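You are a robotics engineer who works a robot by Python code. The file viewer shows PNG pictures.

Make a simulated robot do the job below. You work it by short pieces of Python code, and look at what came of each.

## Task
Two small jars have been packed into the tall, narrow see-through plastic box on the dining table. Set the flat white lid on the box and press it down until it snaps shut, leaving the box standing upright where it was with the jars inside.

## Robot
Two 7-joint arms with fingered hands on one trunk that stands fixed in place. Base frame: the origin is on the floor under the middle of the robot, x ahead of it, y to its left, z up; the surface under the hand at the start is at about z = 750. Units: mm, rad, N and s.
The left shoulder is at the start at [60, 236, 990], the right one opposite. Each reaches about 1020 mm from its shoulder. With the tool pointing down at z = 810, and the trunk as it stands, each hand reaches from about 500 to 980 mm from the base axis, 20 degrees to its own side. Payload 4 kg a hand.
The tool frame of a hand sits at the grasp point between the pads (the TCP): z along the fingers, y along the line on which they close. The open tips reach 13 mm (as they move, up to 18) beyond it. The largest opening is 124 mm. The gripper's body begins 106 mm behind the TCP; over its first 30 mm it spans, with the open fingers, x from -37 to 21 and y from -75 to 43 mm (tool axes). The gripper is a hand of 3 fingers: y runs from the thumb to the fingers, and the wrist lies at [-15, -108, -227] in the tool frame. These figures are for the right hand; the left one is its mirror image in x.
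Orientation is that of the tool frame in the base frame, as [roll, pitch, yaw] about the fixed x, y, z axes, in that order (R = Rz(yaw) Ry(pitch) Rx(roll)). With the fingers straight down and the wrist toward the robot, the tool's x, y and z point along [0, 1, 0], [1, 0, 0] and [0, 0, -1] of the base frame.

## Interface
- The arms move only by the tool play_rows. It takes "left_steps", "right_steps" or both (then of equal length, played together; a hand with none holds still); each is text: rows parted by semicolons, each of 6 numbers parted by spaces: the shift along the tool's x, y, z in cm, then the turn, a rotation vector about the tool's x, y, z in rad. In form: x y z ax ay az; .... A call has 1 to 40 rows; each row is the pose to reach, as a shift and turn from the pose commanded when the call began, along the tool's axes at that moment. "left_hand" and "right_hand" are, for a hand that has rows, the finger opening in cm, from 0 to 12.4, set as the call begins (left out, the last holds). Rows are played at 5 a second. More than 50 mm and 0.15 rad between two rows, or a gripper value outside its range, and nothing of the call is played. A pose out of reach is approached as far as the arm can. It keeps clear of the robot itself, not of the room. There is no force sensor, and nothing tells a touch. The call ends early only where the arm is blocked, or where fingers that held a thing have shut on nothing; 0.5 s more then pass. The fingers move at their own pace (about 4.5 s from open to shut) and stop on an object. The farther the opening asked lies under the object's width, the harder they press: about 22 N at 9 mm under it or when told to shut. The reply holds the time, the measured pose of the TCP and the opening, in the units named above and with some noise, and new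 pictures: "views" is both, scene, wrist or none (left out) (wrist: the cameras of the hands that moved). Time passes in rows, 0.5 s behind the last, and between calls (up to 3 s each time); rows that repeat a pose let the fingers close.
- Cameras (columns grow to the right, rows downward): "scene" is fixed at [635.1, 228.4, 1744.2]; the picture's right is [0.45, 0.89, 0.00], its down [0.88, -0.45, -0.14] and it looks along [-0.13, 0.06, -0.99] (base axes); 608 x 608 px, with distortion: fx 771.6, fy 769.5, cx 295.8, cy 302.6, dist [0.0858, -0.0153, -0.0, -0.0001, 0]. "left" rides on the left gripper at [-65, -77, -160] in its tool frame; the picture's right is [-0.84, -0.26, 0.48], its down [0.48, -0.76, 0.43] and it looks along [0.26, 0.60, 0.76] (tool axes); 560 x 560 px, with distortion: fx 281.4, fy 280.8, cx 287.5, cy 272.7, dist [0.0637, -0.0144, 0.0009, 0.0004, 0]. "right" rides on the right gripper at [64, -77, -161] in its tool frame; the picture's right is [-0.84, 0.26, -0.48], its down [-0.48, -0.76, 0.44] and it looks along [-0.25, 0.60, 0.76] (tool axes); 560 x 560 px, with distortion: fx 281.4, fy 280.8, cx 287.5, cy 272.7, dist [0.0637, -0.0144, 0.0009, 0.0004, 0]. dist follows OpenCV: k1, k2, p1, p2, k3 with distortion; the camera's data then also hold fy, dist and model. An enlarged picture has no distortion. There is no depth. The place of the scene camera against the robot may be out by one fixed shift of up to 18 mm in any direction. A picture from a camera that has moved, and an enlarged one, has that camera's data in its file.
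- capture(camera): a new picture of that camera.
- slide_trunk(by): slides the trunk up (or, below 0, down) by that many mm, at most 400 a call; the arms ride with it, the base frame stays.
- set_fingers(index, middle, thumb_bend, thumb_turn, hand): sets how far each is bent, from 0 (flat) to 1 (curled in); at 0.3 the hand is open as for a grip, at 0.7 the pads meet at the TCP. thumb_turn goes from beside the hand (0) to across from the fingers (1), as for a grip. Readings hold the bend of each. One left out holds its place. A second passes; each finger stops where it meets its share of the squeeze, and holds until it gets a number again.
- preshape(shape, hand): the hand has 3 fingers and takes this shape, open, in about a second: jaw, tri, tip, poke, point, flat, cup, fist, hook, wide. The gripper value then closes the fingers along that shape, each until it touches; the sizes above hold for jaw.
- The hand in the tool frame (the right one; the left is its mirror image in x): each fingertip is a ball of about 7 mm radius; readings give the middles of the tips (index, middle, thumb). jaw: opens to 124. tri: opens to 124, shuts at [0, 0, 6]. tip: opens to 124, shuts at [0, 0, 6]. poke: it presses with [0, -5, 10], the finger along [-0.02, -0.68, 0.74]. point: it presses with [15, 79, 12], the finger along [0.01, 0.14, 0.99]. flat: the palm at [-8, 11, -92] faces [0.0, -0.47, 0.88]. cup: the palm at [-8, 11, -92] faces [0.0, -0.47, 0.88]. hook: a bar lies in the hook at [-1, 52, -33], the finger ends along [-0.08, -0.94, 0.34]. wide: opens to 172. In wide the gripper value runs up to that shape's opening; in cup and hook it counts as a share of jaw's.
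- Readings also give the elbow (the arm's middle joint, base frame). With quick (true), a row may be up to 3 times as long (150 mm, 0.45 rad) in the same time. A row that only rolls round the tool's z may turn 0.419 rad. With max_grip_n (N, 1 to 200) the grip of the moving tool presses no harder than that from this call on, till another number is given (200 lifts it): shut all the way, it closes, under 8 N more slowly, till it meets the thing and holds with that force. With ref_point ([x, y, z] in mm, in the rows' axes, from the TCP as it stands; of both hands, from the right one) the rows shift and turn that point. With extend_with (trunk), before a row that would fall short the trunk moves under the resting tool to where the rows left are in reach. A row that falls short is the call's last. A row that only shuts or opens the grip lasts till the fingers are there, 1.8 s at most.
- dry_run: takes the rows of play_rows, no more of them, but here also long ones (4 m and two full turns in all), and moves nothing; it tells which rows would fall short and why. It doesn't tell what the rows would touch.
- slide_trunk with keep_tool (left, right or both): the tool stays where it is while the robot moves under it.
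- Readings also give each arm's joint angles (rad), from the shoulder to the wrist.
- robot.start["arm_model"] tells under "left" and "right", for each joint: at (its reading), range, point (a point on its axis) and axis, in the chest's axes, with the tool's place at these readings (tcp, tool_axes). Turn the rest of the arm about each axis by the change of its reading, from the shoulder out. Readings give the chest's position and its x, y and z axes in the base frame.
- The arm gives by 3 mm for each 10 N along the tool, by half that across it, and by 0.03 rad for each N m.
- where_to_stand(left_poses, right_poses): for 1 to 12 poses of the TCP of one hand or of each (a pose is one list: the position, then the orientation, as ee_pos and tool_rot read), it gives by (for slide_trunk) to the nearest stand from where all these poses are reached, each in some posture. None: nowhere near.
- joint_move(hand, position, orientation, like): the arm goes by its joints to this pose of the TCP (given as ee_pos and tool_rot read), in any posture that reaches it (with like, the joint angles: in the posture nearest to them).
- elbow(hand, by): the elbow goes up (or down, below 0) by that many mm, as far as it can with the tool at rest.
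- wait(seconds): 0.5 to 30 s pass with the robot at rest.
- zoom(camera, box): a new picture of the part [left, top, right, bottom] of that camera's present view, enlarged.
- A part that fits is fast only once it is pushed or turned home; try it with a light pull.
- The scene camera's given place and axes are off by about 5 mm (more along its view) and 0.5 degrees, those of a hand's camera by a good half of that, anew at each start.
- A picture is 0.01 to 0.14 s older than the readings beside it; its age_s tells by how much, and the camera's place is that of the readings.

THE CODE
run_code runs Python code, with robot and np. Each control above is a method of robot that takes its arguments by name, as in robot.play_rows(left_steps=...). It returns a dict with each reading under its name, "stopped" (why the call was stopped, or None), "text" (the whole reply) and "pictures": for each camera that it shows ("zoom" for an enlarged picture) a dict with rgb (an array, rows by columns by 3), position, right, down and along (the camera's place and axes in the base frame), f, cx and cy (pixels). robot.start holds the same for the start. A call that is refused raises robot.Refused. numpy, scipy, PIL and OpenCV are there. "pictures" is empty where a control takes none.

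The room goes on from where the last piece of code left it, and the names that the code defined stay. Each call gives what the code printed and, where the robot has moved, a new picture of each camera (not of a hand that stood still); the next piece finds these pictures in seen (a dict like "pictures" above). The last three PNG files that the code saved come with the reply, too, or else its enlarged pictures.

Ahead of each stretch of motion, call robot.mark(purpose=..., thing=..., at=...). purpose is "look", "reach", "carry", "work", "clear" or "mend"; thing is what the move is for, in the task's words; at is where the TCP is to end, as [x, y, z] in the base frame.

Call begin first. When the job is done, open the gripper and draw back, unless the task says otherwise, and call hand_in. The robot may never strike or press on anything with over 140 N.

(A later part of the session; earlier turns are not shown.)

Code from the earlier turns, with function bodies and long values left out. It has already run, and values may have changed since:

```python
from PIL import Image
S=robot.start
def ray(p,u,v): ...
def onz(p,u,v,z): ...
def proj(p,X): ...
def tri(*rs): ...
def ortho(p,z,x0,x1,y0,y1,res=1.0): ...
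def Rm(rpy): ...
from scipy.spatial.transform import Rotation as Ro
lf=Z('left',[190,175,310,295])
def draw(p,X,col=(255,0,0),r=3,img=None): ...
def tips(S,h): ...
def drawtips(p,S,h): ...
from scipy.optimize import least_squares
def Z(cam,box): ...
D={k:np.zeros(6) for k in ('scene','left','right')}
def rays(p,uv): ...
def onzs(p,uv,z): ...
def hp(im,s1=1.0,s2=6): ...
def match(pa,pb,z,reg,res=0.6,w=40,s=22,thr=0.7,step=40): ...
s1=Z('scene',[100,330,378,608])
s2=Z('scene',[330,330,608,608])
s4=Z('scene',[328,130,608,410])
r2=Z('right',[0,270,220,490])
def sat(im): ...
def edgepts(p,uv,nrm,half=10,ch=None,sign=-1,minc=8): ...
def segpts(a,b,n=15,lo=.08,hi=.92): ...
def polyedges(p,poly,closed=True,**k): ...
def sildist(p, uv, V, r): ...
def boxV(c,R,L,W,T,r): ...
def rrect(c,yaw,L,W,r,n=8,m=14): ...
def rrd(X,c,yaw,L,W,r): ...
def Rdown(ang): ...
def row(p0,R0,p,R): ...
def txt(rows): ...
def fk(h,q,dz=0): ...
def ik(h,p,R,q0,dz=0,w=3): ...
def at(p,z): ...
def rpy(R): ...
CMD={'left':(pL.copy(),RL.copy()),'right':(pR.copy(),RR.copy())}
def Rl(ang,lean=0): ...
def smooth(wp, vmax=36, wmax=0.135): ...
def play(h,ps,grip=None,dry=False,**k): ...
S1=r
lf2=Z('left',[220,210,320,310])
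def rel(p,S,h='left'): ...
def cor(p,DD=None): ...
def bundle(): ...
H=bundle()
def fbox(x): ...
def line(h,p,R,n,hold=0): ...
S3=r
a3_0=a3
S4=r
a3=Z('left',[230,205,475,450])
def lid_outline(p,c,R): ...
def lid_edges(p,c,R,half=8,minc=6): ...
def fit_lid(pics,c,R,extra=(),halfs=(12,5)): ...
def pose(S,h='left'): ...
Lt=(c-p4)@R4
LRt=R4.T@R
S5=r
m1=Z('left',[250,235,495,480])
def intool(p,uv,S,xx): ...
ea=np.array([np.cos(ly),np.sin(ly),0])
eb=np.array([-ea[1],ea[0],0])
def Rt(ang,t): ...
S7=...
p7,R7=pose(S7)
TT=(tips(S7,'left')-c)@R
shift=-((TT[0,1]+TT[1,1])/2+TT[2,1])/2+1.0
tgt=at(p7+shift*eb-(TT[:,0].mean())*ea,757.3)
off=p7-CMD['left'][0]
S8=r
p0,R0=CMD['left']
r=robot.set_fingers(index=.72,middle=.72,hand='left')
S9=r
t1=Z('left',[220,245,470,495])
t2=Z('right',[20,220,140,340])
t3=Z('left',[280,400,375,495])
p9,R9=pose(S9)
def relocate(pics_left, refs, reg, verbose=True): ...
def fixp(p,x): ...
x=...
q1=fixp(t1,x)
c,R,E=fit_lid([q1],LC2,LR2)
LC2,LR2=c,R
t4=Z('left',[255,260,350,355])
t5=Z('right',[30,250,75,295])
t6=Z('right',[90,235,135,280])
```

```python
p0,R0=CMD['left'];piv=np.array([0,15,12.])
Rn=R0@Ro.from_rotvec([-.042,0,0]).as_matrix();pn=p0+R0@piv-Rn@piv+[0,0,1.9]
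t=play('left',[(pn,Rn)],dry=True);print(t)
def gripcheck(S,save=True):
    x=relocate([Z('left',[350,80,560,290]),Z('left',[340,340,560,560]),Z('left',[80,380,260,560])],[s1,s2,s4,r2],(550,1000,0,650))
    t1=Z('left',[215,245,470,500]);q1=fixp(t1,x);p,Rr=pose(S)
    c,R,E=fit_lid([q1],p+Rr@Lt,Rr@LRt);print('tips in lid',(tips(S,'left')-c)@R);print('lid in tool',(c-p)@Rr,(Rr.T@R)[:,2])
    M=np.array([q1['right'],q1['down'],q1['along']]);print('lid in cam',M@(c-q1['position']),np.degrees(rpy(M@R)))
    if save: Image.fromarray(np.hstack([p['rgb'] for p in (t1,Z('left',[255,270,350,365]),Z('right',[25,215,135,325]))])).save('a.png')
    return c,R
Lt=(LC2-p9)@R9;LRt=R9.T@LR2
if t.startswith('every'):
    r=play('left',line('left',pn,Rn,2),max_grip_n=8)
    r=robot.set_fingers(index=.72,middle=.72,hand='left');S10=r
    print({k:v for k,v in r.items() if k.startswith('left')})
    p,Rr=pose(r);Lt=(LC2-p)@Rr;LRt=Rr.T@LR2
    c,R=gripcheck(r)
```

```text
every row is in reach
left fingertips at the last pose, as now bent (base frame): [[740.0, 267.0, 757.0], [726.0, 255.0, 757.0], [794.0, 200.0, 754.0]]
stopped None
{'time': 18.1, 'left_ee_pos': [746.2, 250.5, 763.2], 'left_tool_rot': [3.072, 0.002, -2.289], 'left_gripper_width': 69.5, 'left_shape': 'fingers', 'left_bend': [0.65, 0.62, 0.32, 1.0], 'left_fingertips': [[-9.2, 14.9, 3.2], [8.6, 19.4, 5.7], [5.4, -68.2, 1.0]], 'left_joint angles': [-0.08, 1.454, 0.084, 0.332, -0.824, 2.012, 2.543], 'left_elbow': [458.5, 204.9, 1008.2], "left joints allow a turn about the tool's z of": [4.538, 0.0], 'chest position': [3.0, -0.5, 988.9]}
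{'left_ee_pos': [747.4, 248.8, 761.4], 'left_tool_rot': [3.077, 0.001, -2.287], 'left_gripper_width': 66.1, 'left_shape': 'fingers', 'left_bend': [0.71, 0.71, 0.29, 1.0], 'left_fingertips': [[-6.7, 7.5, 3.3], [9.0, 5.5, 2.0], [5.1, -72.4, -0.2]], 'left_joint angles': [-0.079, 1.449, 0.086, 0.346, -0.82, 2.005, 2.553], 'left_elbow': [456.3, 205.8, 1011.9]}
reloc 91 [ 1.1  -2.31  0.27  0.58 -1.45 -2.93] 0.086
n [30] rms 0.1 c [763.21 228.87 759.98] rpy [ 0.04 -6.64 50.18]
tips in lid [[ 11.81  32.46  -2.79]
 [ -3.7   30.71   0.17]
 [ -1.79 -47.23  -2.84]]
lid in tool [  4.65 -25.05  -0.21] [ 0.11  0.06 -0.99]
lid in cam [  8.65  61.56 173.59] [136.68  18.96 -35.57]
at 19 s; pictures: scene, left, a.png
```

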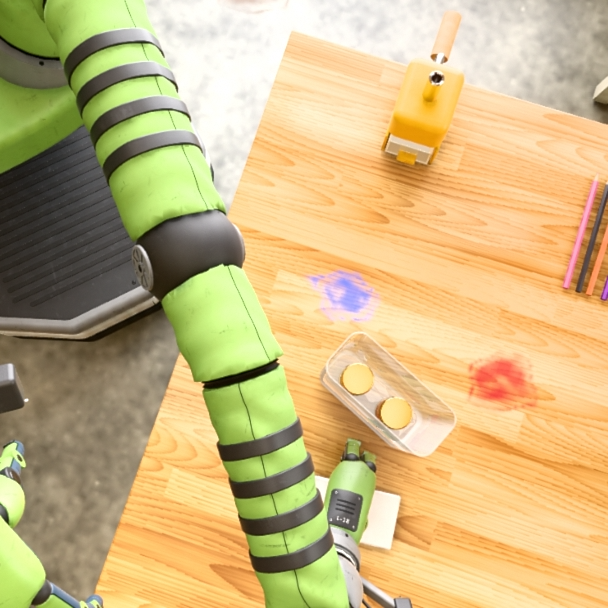

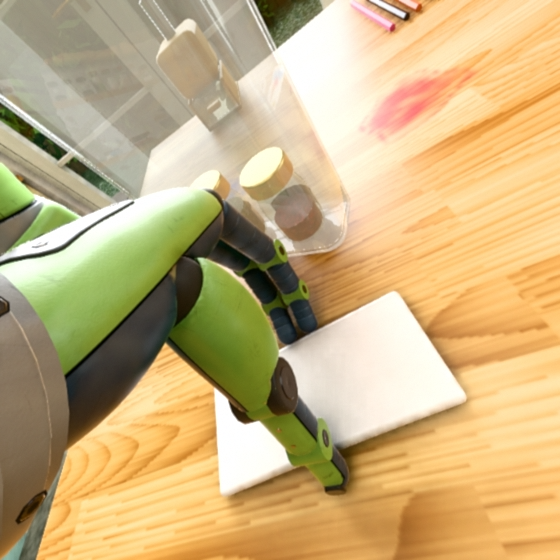

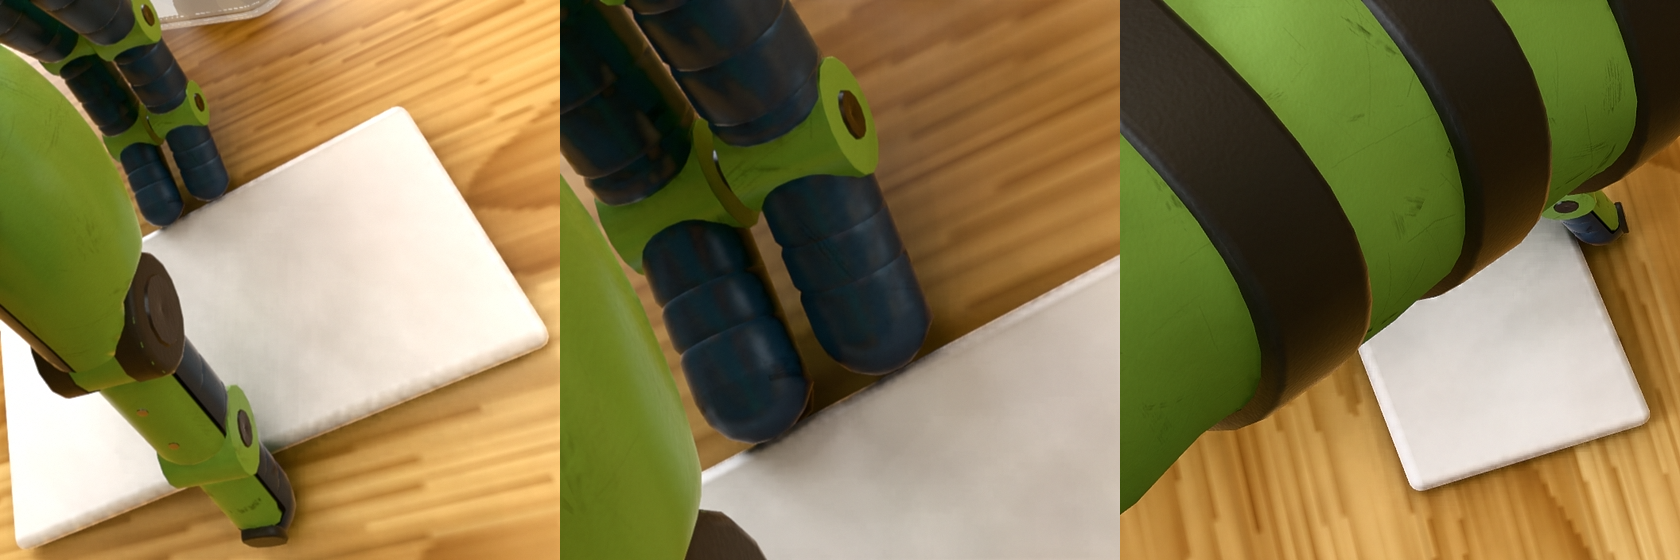

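```python
p,Rr=pose(S10);Lt=(LC2-7*eb-p)@Rr;LRt=Rr.T@LR2
c,R=gripcheck(S10,False);Lt=(c-p)@Rr;LRt=Rr.T@R
print(CMD['left'][0],tips(S10,'left'))
print(play('left',line('left',CMD['left'][0]+[0,0,6],CMD['left'][1],2),dry=True))
```

```text
reloc 102 [ 1.12 -2.25  0.26  0.43 -1.44 -2.83] 0.102
n [91] rms 0.02 c [769.91 223.77 751.75] rpy [ 0.1  -0.02 50.1 ]
tips in lid [[ 11.62  40.9    6.77]
 [ -4.12  39.13   7.93]
 [ -1.76 -38.81   5.23]]
lid in tool [  4.11 -33.97   7.46] [-0.    0.06 -1.  ]
lid in cam [ 15.07  71.43 173.97] [138.1   14.15 -30.82]
[745.72 249.84 758.85] [[745.99 258.91 758.6 ]
 [737.25 245.7  759.75]
 [798.56 197.51 756.92]]
every row is in reach
left fingertips at the last pose, as now bent (base frame): [[745.0, 259.0, 764.0], [736.0, 246.0, 765.0], [798.0, 198.0, 761.0]]
at 19 s; pictures: scene, 123_zoom.png, 124_zoom.png, 125_zoom.png
```

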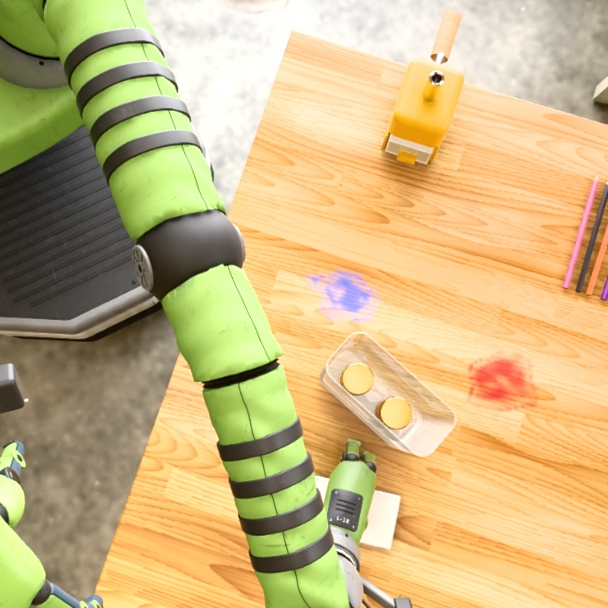

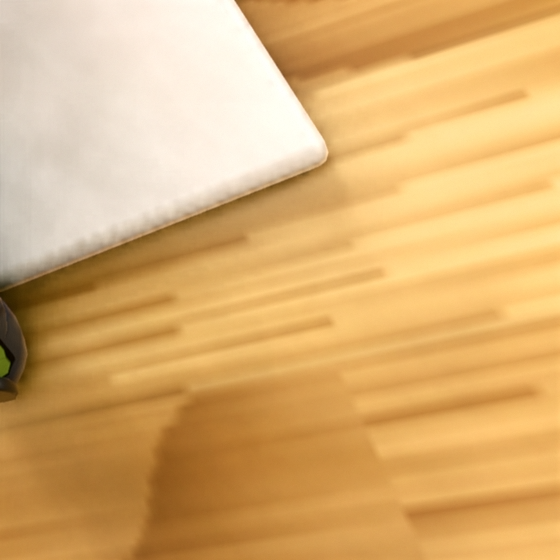

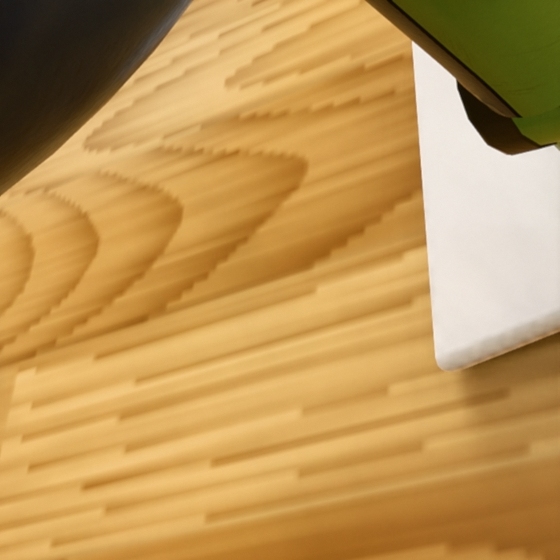

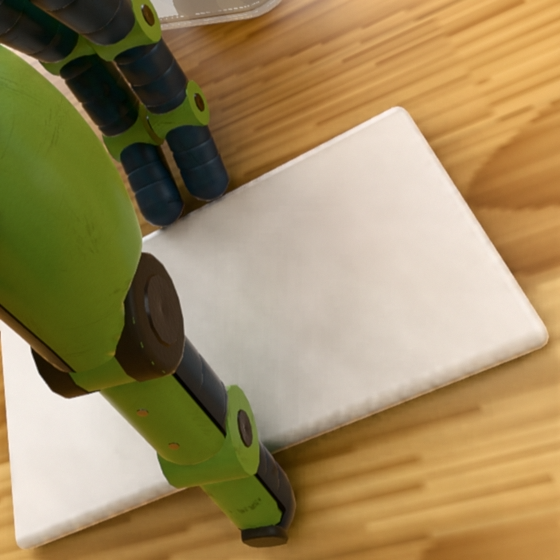

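```python
robot.mark(purpose='mend',thing='flat white lid',at=[747.,249.,769.])
r=robot.slide_trunk(by=8);S11=r;CMD['left']=(CMD['left'][0]+[0,0,8],CMD['left'][1])
print({k:v for k,v in r.items() if k.startswith('left') or k in('time','stopped')})
c,R=gripcheck(r,False)
r=robot.wait(seconds=1.5);S12=r
print({k:v for k,v in r.items() if k.startswith('left') or k in('time','stopped')})
c,R=gripcheck(r)
```

```text
{'stopped': None, 'time': 20.4, 'left_ee_pos': [748.3, 248.9, 768.4], 'left_tool_rot': [3.074, 0.002, -2.288], 'left_gripper_width': 64.1, 'left_shape': 'fingers', 'left_bend': [0.72, 0.71, 0.29, 1.0], 'left_fingertips': [[-7.3, 3.9, 0.7], [9.1, 4.5, 1.0], [5.2, -74.4, -1.0]], 'left_joint angles': [-0.086, 1.454, 0.049, 0.335, -0.789, 2.005, 2.543], 'left_elbow': [456.1, 202.6, 1018.3]}
reloc 111 [ 0.7  -2.39  0.49 -1.75 -1.94 -0.95] 0.093
n [104] rms 0.02 c [771.44 222.79 758.84] rpy [ 1.2  -2.27 50.1 ]
tips in lid [[ 12.92  38.46   7.83]
 [ -3.46  39.42   8.17]
 [ -1.33 -39.55   6.41]]
lid in tool [  4.49 -35.17   7.19] [ 0.04  0.05 -1.  ]
lid in cam [ 15.85  72.74 172.73] [138.69  15.78 -32.43]
{'stopped': None, 'time': 21.9, 'left_ee_pos': [748.5, 248.9, 768.7], 'left_tool_rot': [3.075, 0.002, -2.287], 'left_gripper_width': 59.1, 'left_shape': 'fingers', 'left_bend': [0.73, 0.72, 0.29, 1.0], 'left_fingertips': [[-6.2, 0.1, -1.0], [10.1, 1.3, -0.2], [4.8, -72.9, -0.3]], 'left_joint angles': [-0.086, 1.452, 0.049, 0.337, -0.789, 2.005, 2.543], 'left_elbow': [456.1, 202.6, 1018.3]}
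reloc 115 [ 0.82 -2.36  0.45 -1.72 -1.19 -0.65] 0.09
n [74] rms 0.33 c [770.89 222.85 751.36] rpy [ 4.23  2.3  49.6 ]
tips in lid [[ 10.78  35.19  16.25]
 [ -5.46  36.52  14.75]
 [ -0.78 -37.72  15.58]]
lid in tool [  4.98 -35.07  15.03] [-0.04 -0.01 -1.  ]
lid in cam [ 19.27  76.31 178.94] [142.66  12.76 -28.88]
at 22 s; pictures: scene, right, left, a.png
```

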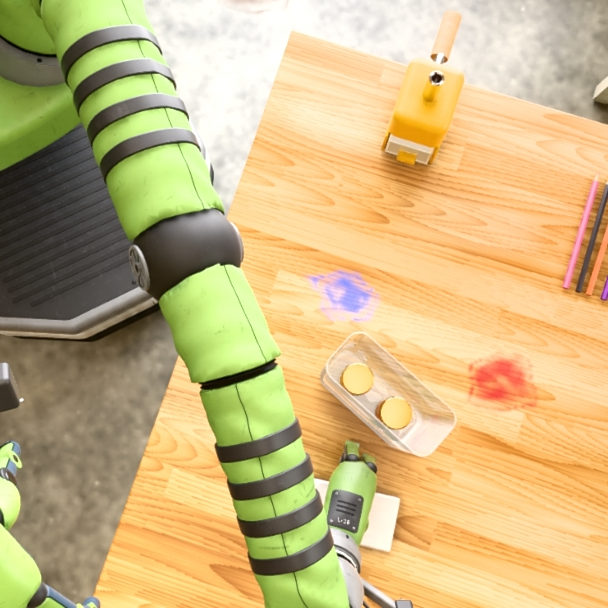

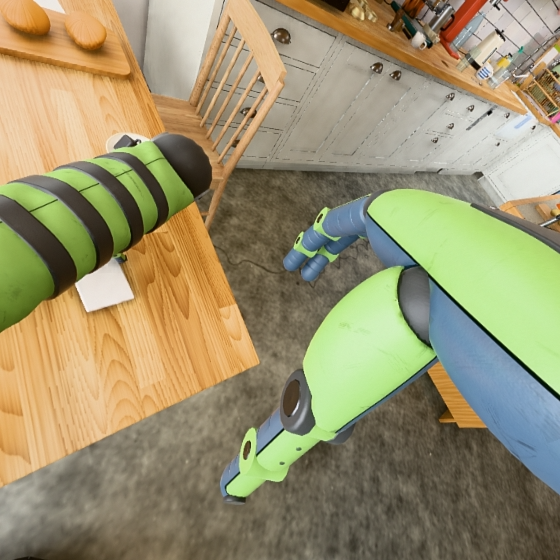

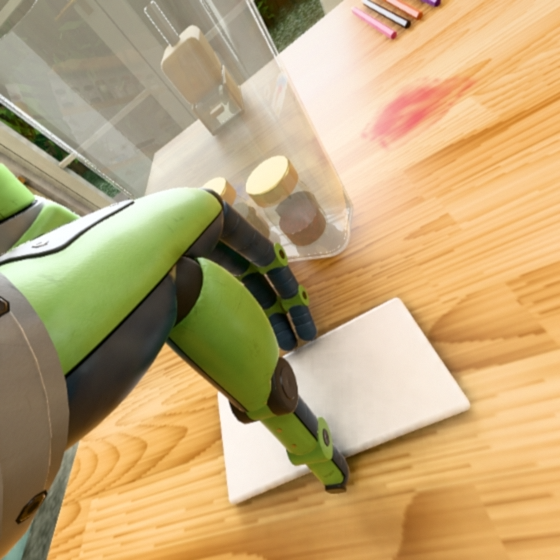

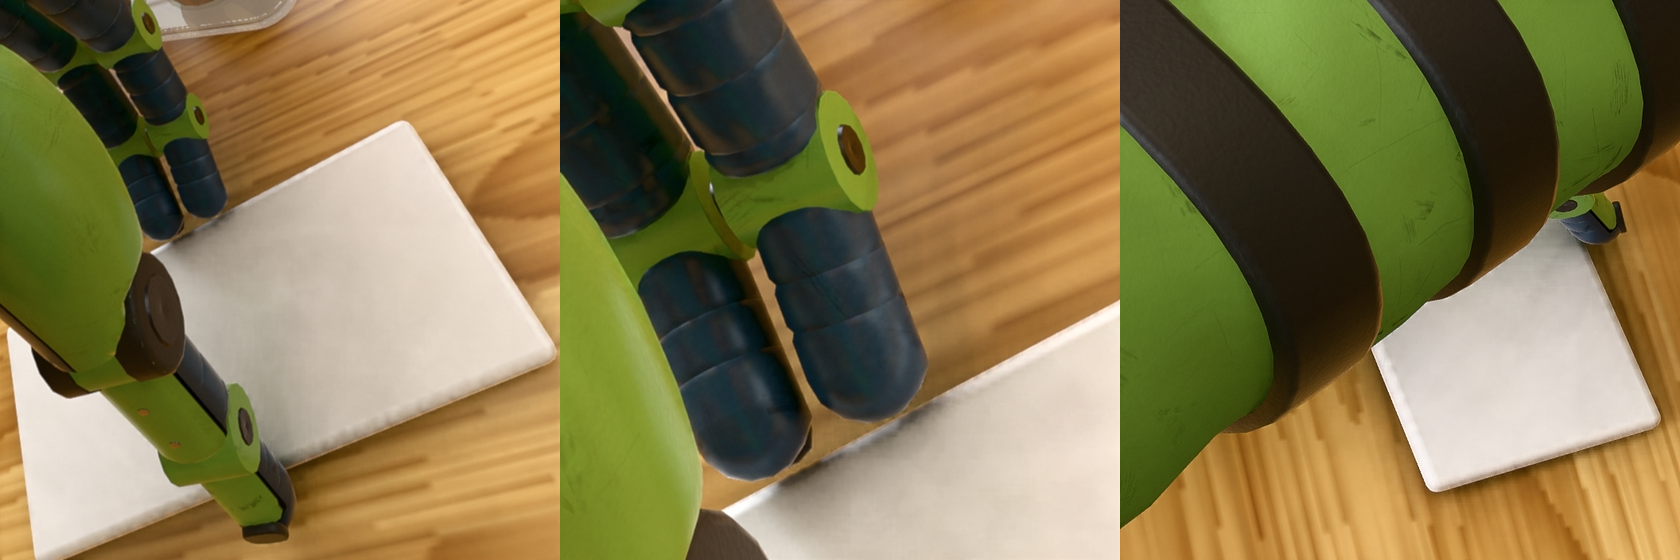

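```python
robot.mark(purpose='mend',thing='flat white lid',at=[750.,244.,760.])
r=robot.set_fingers(index=.66,middle=.66,thumb_turn=.98,hand='left');S13=r
print({k:v for k,v in r.items() if k.startswith('left') or k in('time','stopped')})
def gripcheck(S,save=True,guess=None,reloc=True):
    x=relocate([Z('left',[350,80,560,290]),Z('left',[340,340,560,560]),Z('left',[80,380,260,560])],[s1,s2,s4,r2],(550,1000,0,650)) if reloc else np.zeros(6)
    t1=Z('left',[210,245,485,520]);q1=fixp(t1,x);p,Rr=pose(S)
    c,R=guess if guess else (p+Rr@Lt,Rr@LRt)
    c,R,E=fit_lid([q1],c,R,halfs=(16,8,4));print('tips in lid',(tips(S,'left')-c)@R);print('lid in tool',(c-p)@Rr,(Rr.T@R)[:,2])
    M=np.array([q1['right'],q1['down'],q1['along']]);cc=M@(c-q1['position']);Rc=M@R
    ct=CT+MT.T@cc;Rt_=MT.T@Rc
    print('by camera: centre',ct,'finger edge',ct+Rt_@[0,33,0],'thumb edge',ct+Rt_@[0,-33,0],'pitch',np.degrees(Rt_[2,0]).round(2))
    if save: Image.fromarray(np.hstack([p['rgb'] for p in (t1,Z('left',[255,270,350,365]),Z('right',[25,215,135,325]))])).save('a.png')
    return c,R
CT=np.array([-62.,-78.,-163.]);MT=rel(cor(lf2),S1)[1]
LC2,LR2=gripcheck(r,guess=(np.array([771,223,751.7]),Rm([0,0,np.radians(50)])))
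```

```text
{'stopped': None, 'time': 23.3, 'left_ee_pos': [747.1, 247.9, 769.7], 'left_tool_rot': [3.073, 0.003, -2.289], 'left_gripper_width': 69.4, 'left_shape': 'fingers', 'left_bend': [0.65, 0.67, 0.32, 0.96], 'left_fingertips': [[-8.7, 14.1, 5.4], [10.1, 12.0, 4.8], [-3.3, -69.9, 1.7]], 'left_joint angles': [-0.087, 1.452, 0.049, 0.333, -0.791, 2.007, 2.541], 'left_elbow': [456.1, 202.6, 1018.3]}
reloc 125 [ 1.64 -0.98  0.28 -2.58 -0.89 -1.08] 0.164
n [1] rms 0.0 c [772.75 221.61 750.59] rpy [-0.19 -0.4  50.8 ]
tips in lid [[ 13.46  50.57  14.79]
 [ -5.4   49.08  15.32]
 [  5.2  -33.24  12.49]]
lid in tool [  2.97 -37.83  16.55] [ 0.    0.07 -1.  ]
by camera: centre [  4.58 -36.52  17.17] finger edge [ 5.62 -3.62 19.47] thumb edge [  3.54 -69.42  14.86] pitch -0.12
at 23 s; pictures: scene, left, a.png
```

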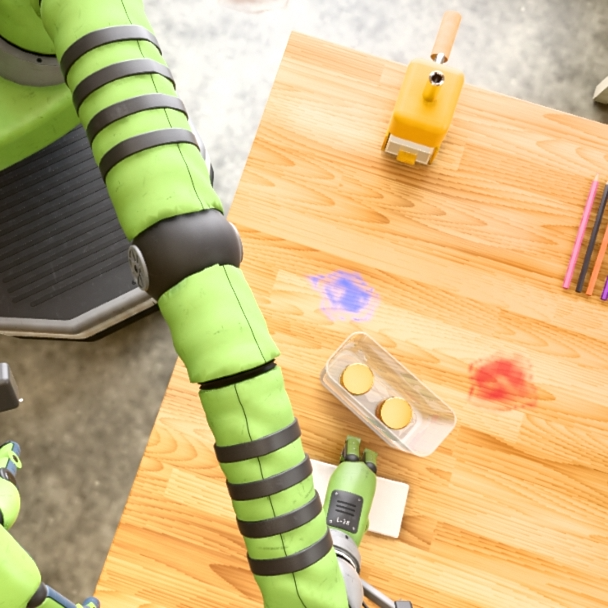

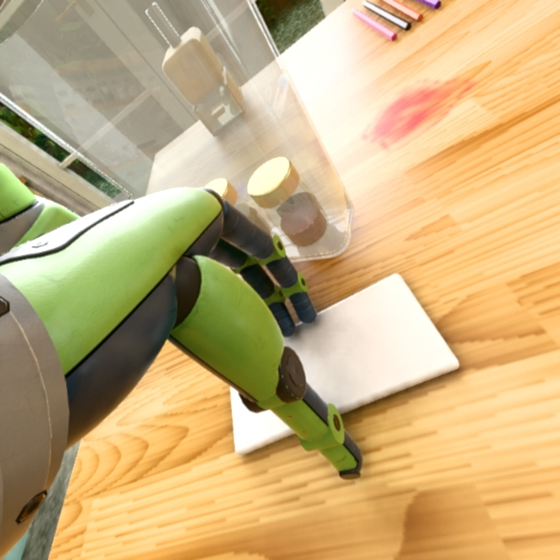

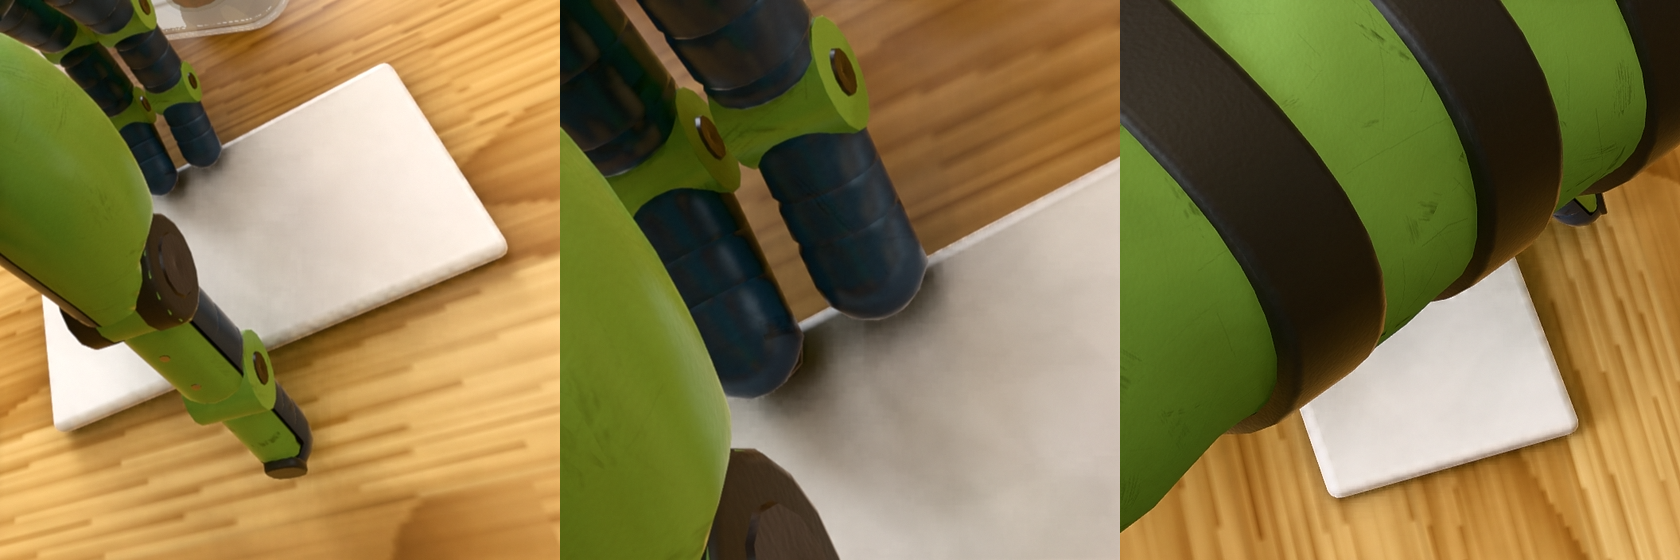

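```python
LC2,LR2=gripcheck(S13,False,guess=(np.array([771,223,751.7])+19*eb,Rm([0,0,np.radians(50)])))
print(tips(S13,'left'))
n1=Z('left',[270,290,330,350]);n2=Z('left',[400,320,480,400]);n3=Z('left',[215,400,295,480])
def bright(p,g=.55): return (255*(p['rgb']/255.)**g).astype(np.uint8)
Image.fromarray(np.hstack([bright(n1),n2['rgb'],n3['rgb']])).save('a.png')
```

```text
reloc 130 [ 1.65 -0.98  0.29 -2.58 -0.9  -1.11] 0.146
n [79] rms 0.03 c [761.22 240.13 751.73] rpy [-0.02 -0.01 49.06]
tips in lid [[  5.39  30.15  13.58]
 [-13.42  28.09  13.99]
 [ -0.31 -53.88  11.48]]
lid in tool [ -3.38 -16.94  16.86] [-0.    0.07 -1.  ]
by camera: centre [ -1.82 -15.63  17.44] finger edge [-1.78 17.3  19.66] thumb edge [ -1.86 -48.56  15.23] pitch 0.15
[[741.96 263.96 765.31]
 [731.2  248.4  765.7 ]
 [801.71 204.59 763.22]]
at 23 s; pictures: a.png
```

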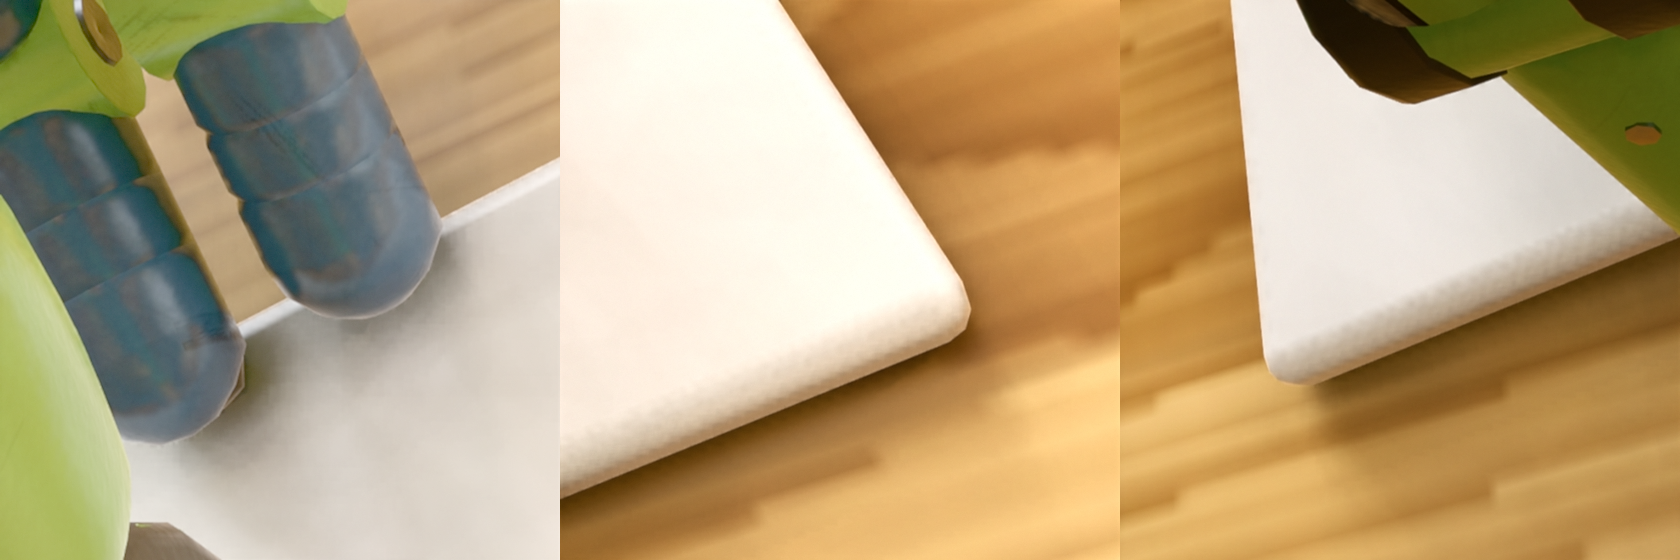

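```python
sz=Z('scene',[310,400,410,500]);Image.fromarray(sz['rgb']).save('a.png')
p13,R13=pose(S13);ly=rpy(LR2)[2];ea=np.array([np.cos(ly),np.sin(ly),0]);eb=np.array([-ea[1],ea[0],0])
q=np.array(S13['left_joint angles'])
for da,db in ((0,0),(3,13),(-15,5),(-30,10),(-50,15)):
    qq,e=ik('left',p13+da*ea+db*eb-[0,0,8],R13,q,8,w=.3);print(da,db,qq,round(e,1))
```

```text
0 0 [-0.19  1.53 -0.78  0.3  -0.02  1.96  2.41] 1.8
3 13 [-0.07  1.39  0.06  0.48 -0.78  1.94  2.59] 0.0
-15 5 [-0.09  1.37  0.07  0.54 -0.76  1.93  2.65] 0.0
-30 10 [-0.09  1.3   0.08  0.7  -0.74  1.87  2.72] 0.0
-50 15 [-0.1   1.24  0.08  0.84 -0.72  1.82  2.79] 0.0
at 23 s; pictures: a.png
```

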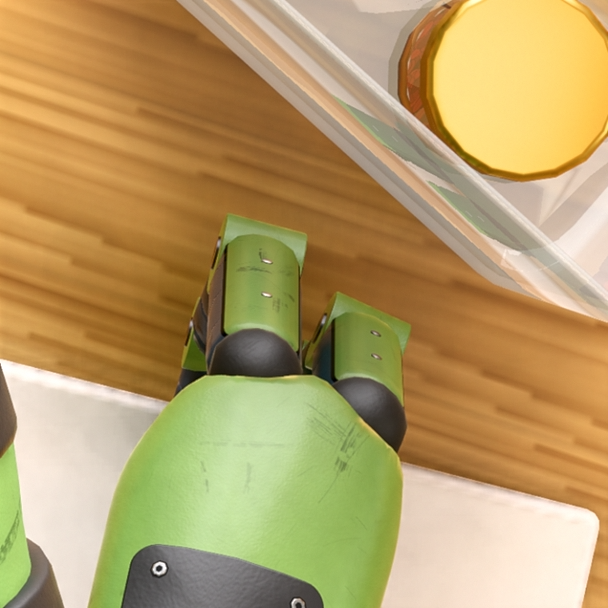

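```python
robot.mark(purpose='mend',thing='flat white lid',at=[739.,259.,761.])
p0,R0=CMD['left']
Rn=R0@Ro.from_rotvec([.013,0,0]).as_matrix();pn=p0+13.5*eb+2.5*ea
r=play('left',[(p0+[0,0,4],R0),((p0+pn)/2+[0,0,6],Rn),(pn+[0,0,4],Rn)],max_grip_n=2.5)
r=robot.set_fingers(thumb_bend=.285,thumb_turn=.99,hand='left');S14=r
print({k:v for k,v in r.items() if k.startswith('left') or k in('time','stopped')})
LC2,LR2=gripcheck(r,guess=(LC2,LR2))
```

```text
stopped None
{'time': 24.5, 'left_ee_pos': [737.1, 259.0, 772.6], 'left_tool_rot': [3.081, 0.002, -2.289], 'left_gripper_width': 69.4, 'left_shape': 'fingers', 'left_bend': [0.66, 0.67, 0.32, 0.96], 'left_fingertips': [[-7.9, 12.4, 5.0], [9.4, 13.1, 5.3], [-3.3, -69.9, 1.7]], 'left_joint angles': [-0.066, 1.323, 0.059, 0.585, -0.768, 1.909, 2.628], 'left_elbow': [453.4, 227.9, 1062.5], "left joints allow a turn about the tool's z of": [4.712, -0.175], 'chest position': [2.5, -0.1, 995.9]}
{'stopped': None, 'time': 25.4, 'left_ee_pos': [737.2, 259.2, 772.9], 'left_tool_rot': [3.081, 0.002, -2.289], 'left_gripper_width': 69.4, 'left_shape': 'fingers', 'left_bend': [0.66, 0.66, 0.31, 0.96], 'left_fingertips': [[-7.9, 12.4, 5.0], [8.4, 12.6, 5.1], [-3.2, -69.2, 2.3]], 'left_joint angles': [-0.066, 1.323, 0.059, 0.583, -0.768, 1.911, 2.628], 'left_elbow': [453.4, 227.9, 1062.5]}
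reloc 128 [ 1.57 -0.11  0.09 -0.8  -0.18 -0.53] 0.095
n [99] rms 0.03 c [761.37 239.98 751.73] rpy [ 0.05 -0.04 49.05]
tips in lid [[  6.64  43.52  16.91]
 [ -9.66  43.78  16.8 ]
 [  1.66 -38.08  14.73]]
lid in tool [ -1.39 -32.07  19.27] [-0.    0.06 -1.  ]
by camera: centre [  0.51 -30.99  18.94] finger edge [ 0.53  1.96 20.91] thumb edge [  0.49 -63.93  16.96] pitch 0.15
at 25 s; pictures: scene, left, a.png
```

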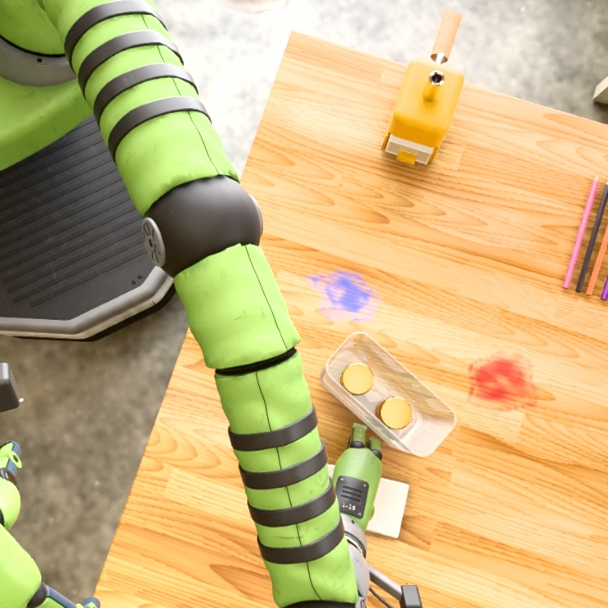

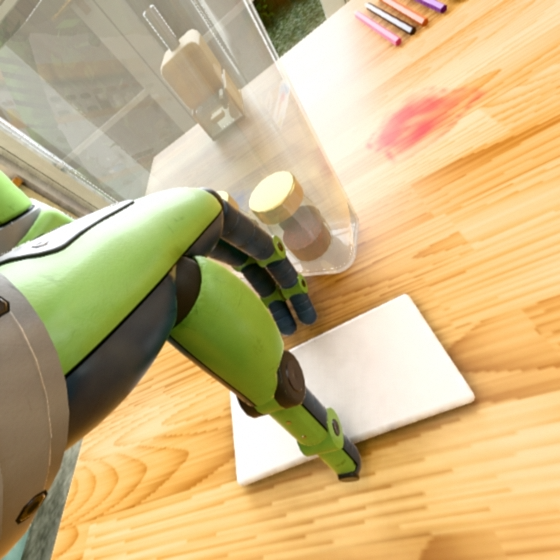

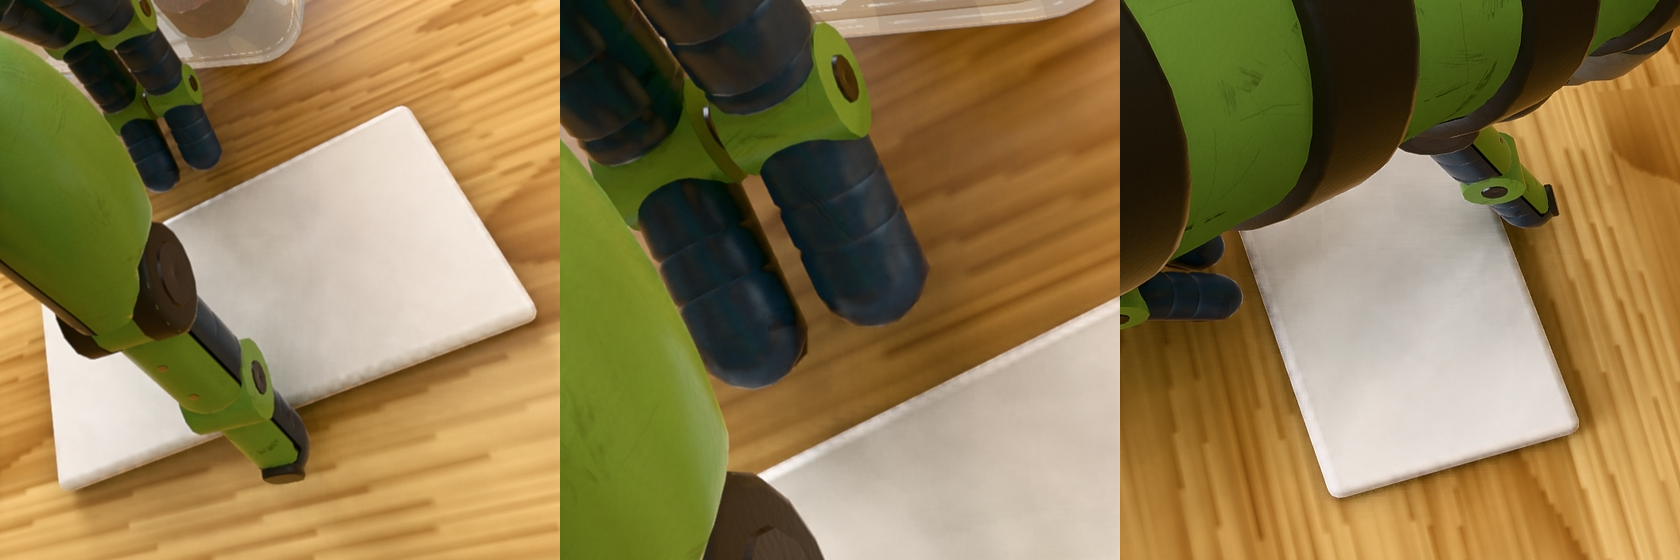

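```python
p0,R0=CMD['left'];pn=p0-3.0*eb+.7*ea
r=play('left',[(pn-[0,0,2],R0),(pn-[0,0,7],R0),(pn-[0,0,11],R0),(pn-[0,0,12.4],R0)],max_grip_n=2.5)
c,R=gripcheck(r,False,guess=(LC2,LR2))
r=robot.set_fingers(thumb_bend=.40,hand='left');S15=r
print({k:v for k,v in r.items() if k.startswith('left') or k in('time','stopped')})
LC2,LR2=gripcheck(r,guess=(c,R))
```

```text
stopped None
{'time': 26.8, 'left_ee_pos': [741.0, 257.9, 761.9], 'left_tool_rot': [3.081, 0.006, -2.286], 'left_gripper_width': 69.6, 'left_shape': 'fingers', 'left_bend': [0.66, 0.66, 0.3, 0.97], 'left_fingertips': [[-7.9, 12.4, 5.0], [8.4, 12.6, 5.1], [-2.2, -70.7, 1.3]], 'left_joint angles': [-0.066, 1.36, 0.056, 0.536, -0.768, 1.913, 2.618], 'left_elbow': [455.5, 225.6, 1049.6], "left joints allow a turn about the tool's z of": [4.538, 0.0], 'chest position': [2.2, -0.1, 996.0]}
reloc 107 [ 0.81  0.21  0.04 -0.68 -0.32 -0.12] 0.078
n [95] rms 0.02 c [761.42 240.05 751.76] rpy [ 0.1   0.02 49.06]
tips in lid [[  8.03  39.8    5.89]
 [ -8.27  40.02   5.7 ]
 [  2.28 -43.37   4.65]]
lid in tool [  0.14 -27.68   8.48] [-0.01  0.06 -1.  ]
by camera: centre [  1.33 -26.75   9.05] finger edge [ 1.3  6.2 10.9] thumb edge [  1.35 -59.7    7.19] pitch 0.27
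{'stopped': None, 'time': 27.7, 'left_ee_pos': [741.0, 257.9, 761.8], 'left_tool_rot': [3.081, 0.006, -2.284], 'left_gripper_width': 69.5, 'left_shape': 'fingers', 'left_bend': [0.66, 0.66, 0.32, 0.98], 'left_fingertips': [[-7.9, 12.4, 5.0], [8.4, 12.6, 5.1], [0.4, -71.1, 1.2]], 'left_joint angles': [-0.066, 1.361, 0.054, 0.534, -0.768, 1.915, 2.618], 'left_elbow': [457.3, 223.8, 1046.8]}
reloc 101 [ 0.89  0.28 -0.07 -0.69  0.04  0.17] 0.068
n [95] rms 0.02 c [761.43 240.1  751.69] rpy [ 0.14  0.02 49.07]
tips in lid [[  7.97  39.8    5.82]
 [ -8.33  39.98   5.63]
 [ -0.22 -43.79   4.71]]
lid in tool [  0.15 -27.65   8.45] [-0.01  0.06 -1.  ]
by camera: centre [  1.35 -26.73   8.98] finger edge [ 1.3   6.21 10.86] thumb edge [  1.39 -59.68   7.11] pitch 0.28
at 28 s; pictures: scene, left, a.png
```

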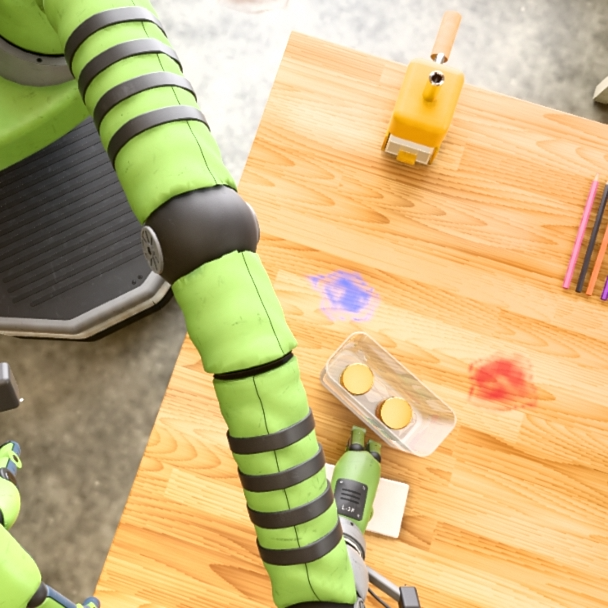

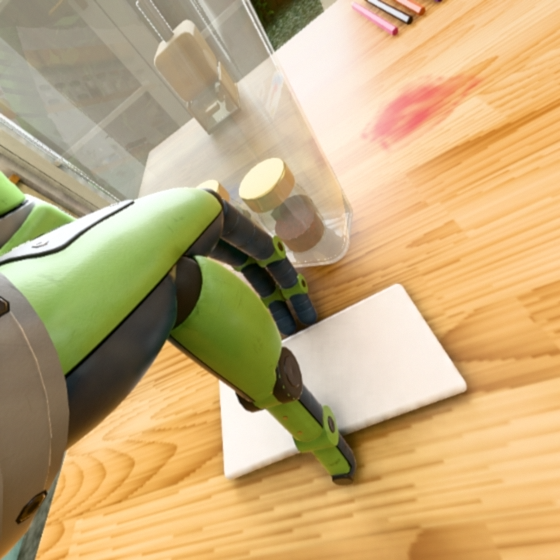

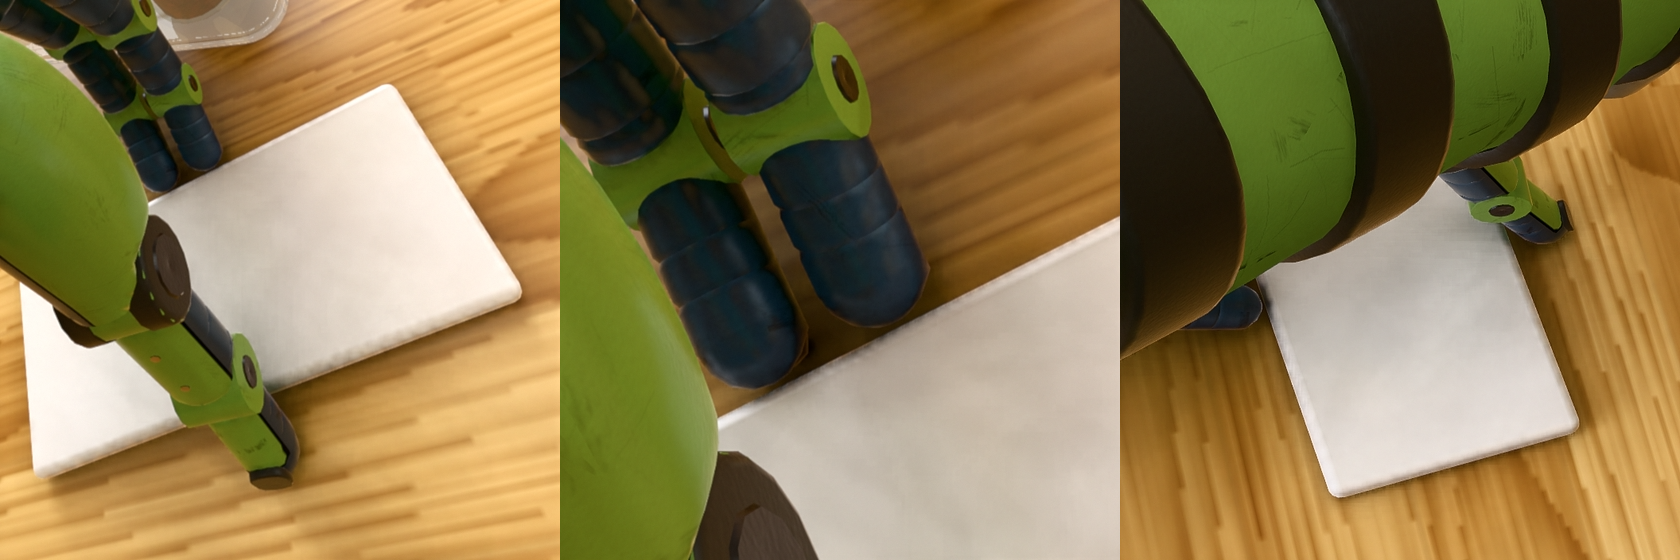

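```python
def brief(r): print(r['time'],r['left_ee_pos'],r['left_gripper_width'],r['left_bend'],r['left_fingertips'])
for i in range(2):
    r=robot.wait(seconds=1.0);brief(r)
LC2,LR2=gripcheck(r,guess=(LC2,LR2))
```

```text
28.7 [741.0, 257.8, 761.8] 69.5 [0.66, 0.66, 0.32, 0.98] [[-7.9, 12.4, 5.0], [8.4, 12.6, 5.1], [0.4, -71.1, 1.2]]
29.7 [741.0, 257.9, 761.8] 69.5 [0.66, 0.66, 0.32, 0.98] [[-7.9, 12.4, 5.0], [8.4, 12.6, 5.1], [0.4, -71.1, 1.2]]
reloc 105 [ 0.88  0.27 -0.05 -0.7  -0.05  0.17] 0.066
n [96] rms 0.03 c [761.43 240.1  751.71] rpy [ 0.13  0.01 49.06]
tips in lid [[  7.97  39.8    5.81]
 [ -8.33  39.98   5.62]
 [ -0.22 -43.79   4.68]]
lid in tool [  0.16 -27.66   8.43] [-0.01  0.06 -1.  ]
by camera: centre [  1.34 -26.74   8.97] finger edge [ 1.3   6.21 10.85] thumb edge [  1.39 -59.68   7.09] pitch 0.27
at 30 s; pictures: scene, a.png
```

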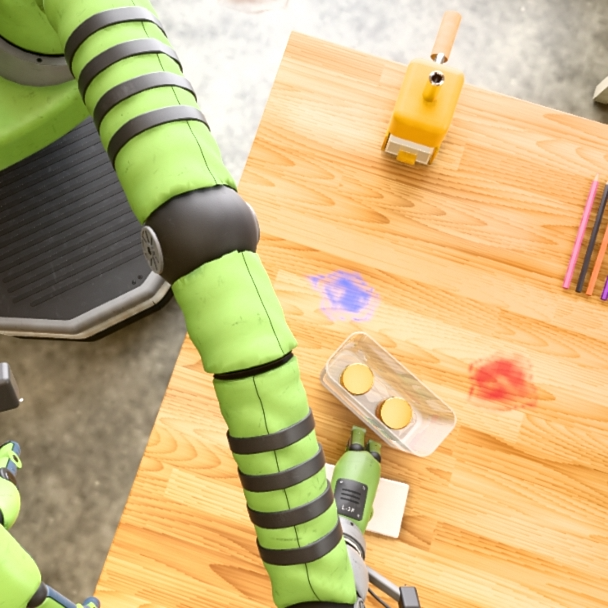

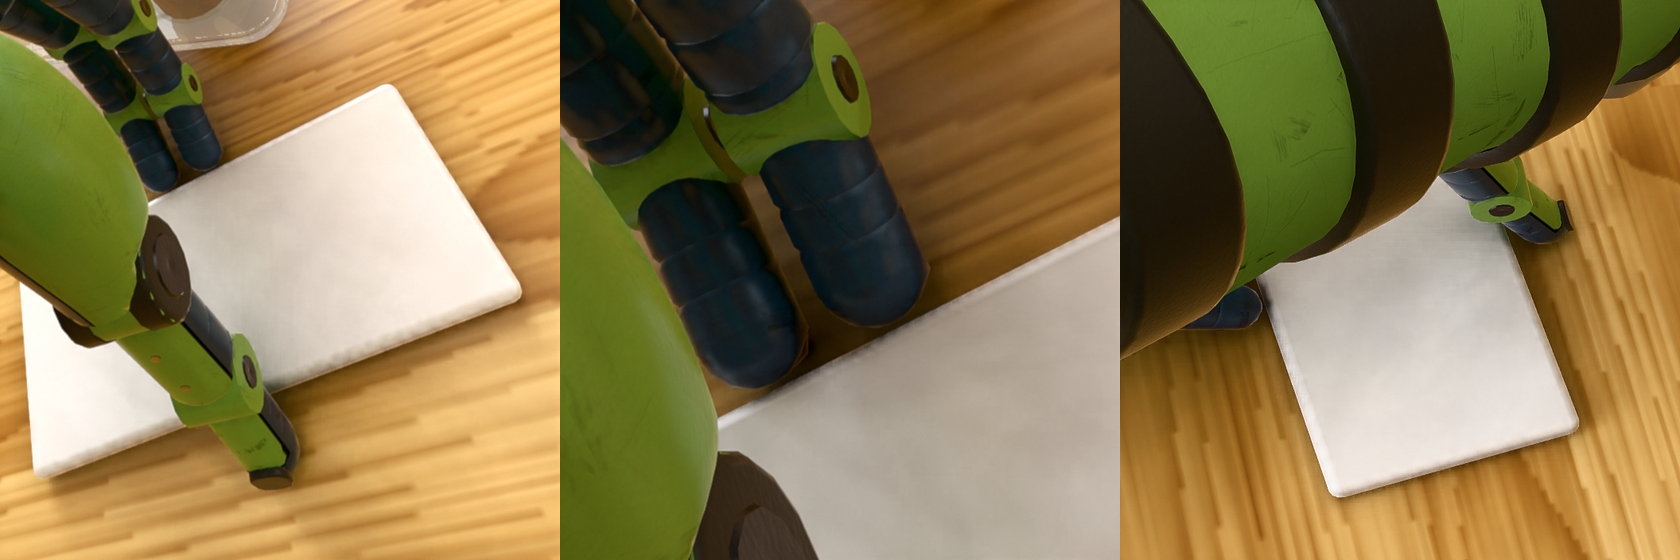

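```python
S16=r
x=relocate([Z('left',[350,80,560,290]),Z('left',[340,340,560,560]),Z('left',[80,380,260,560])],[s1,s2,s4,r2],(550,1000,0,650))
u1=fixp(Z('left',[285,398,380,493]),x);u2=cor(Z('right',[82,238,122,278]))
T=tips(S16,'left');edge=np.array([LC2+LR2@[a,-33.1,4] for a in np.arange(-20,21,2)])
Image.fromarray(np.hstack([draw(p,edge,(0,255,255),1,drawtips(dict(p,rgb=bright(p,.7)),S16,'left')) for p in (u1,u2)])).resize((1680,840),Image.LANCZOS).save('a.png')
```

```text
reloc 105 [ 0.88  0.27 -0.05 -0.71 -0.05  0.17] 0.065
at 30 s; pictures: a.png
```

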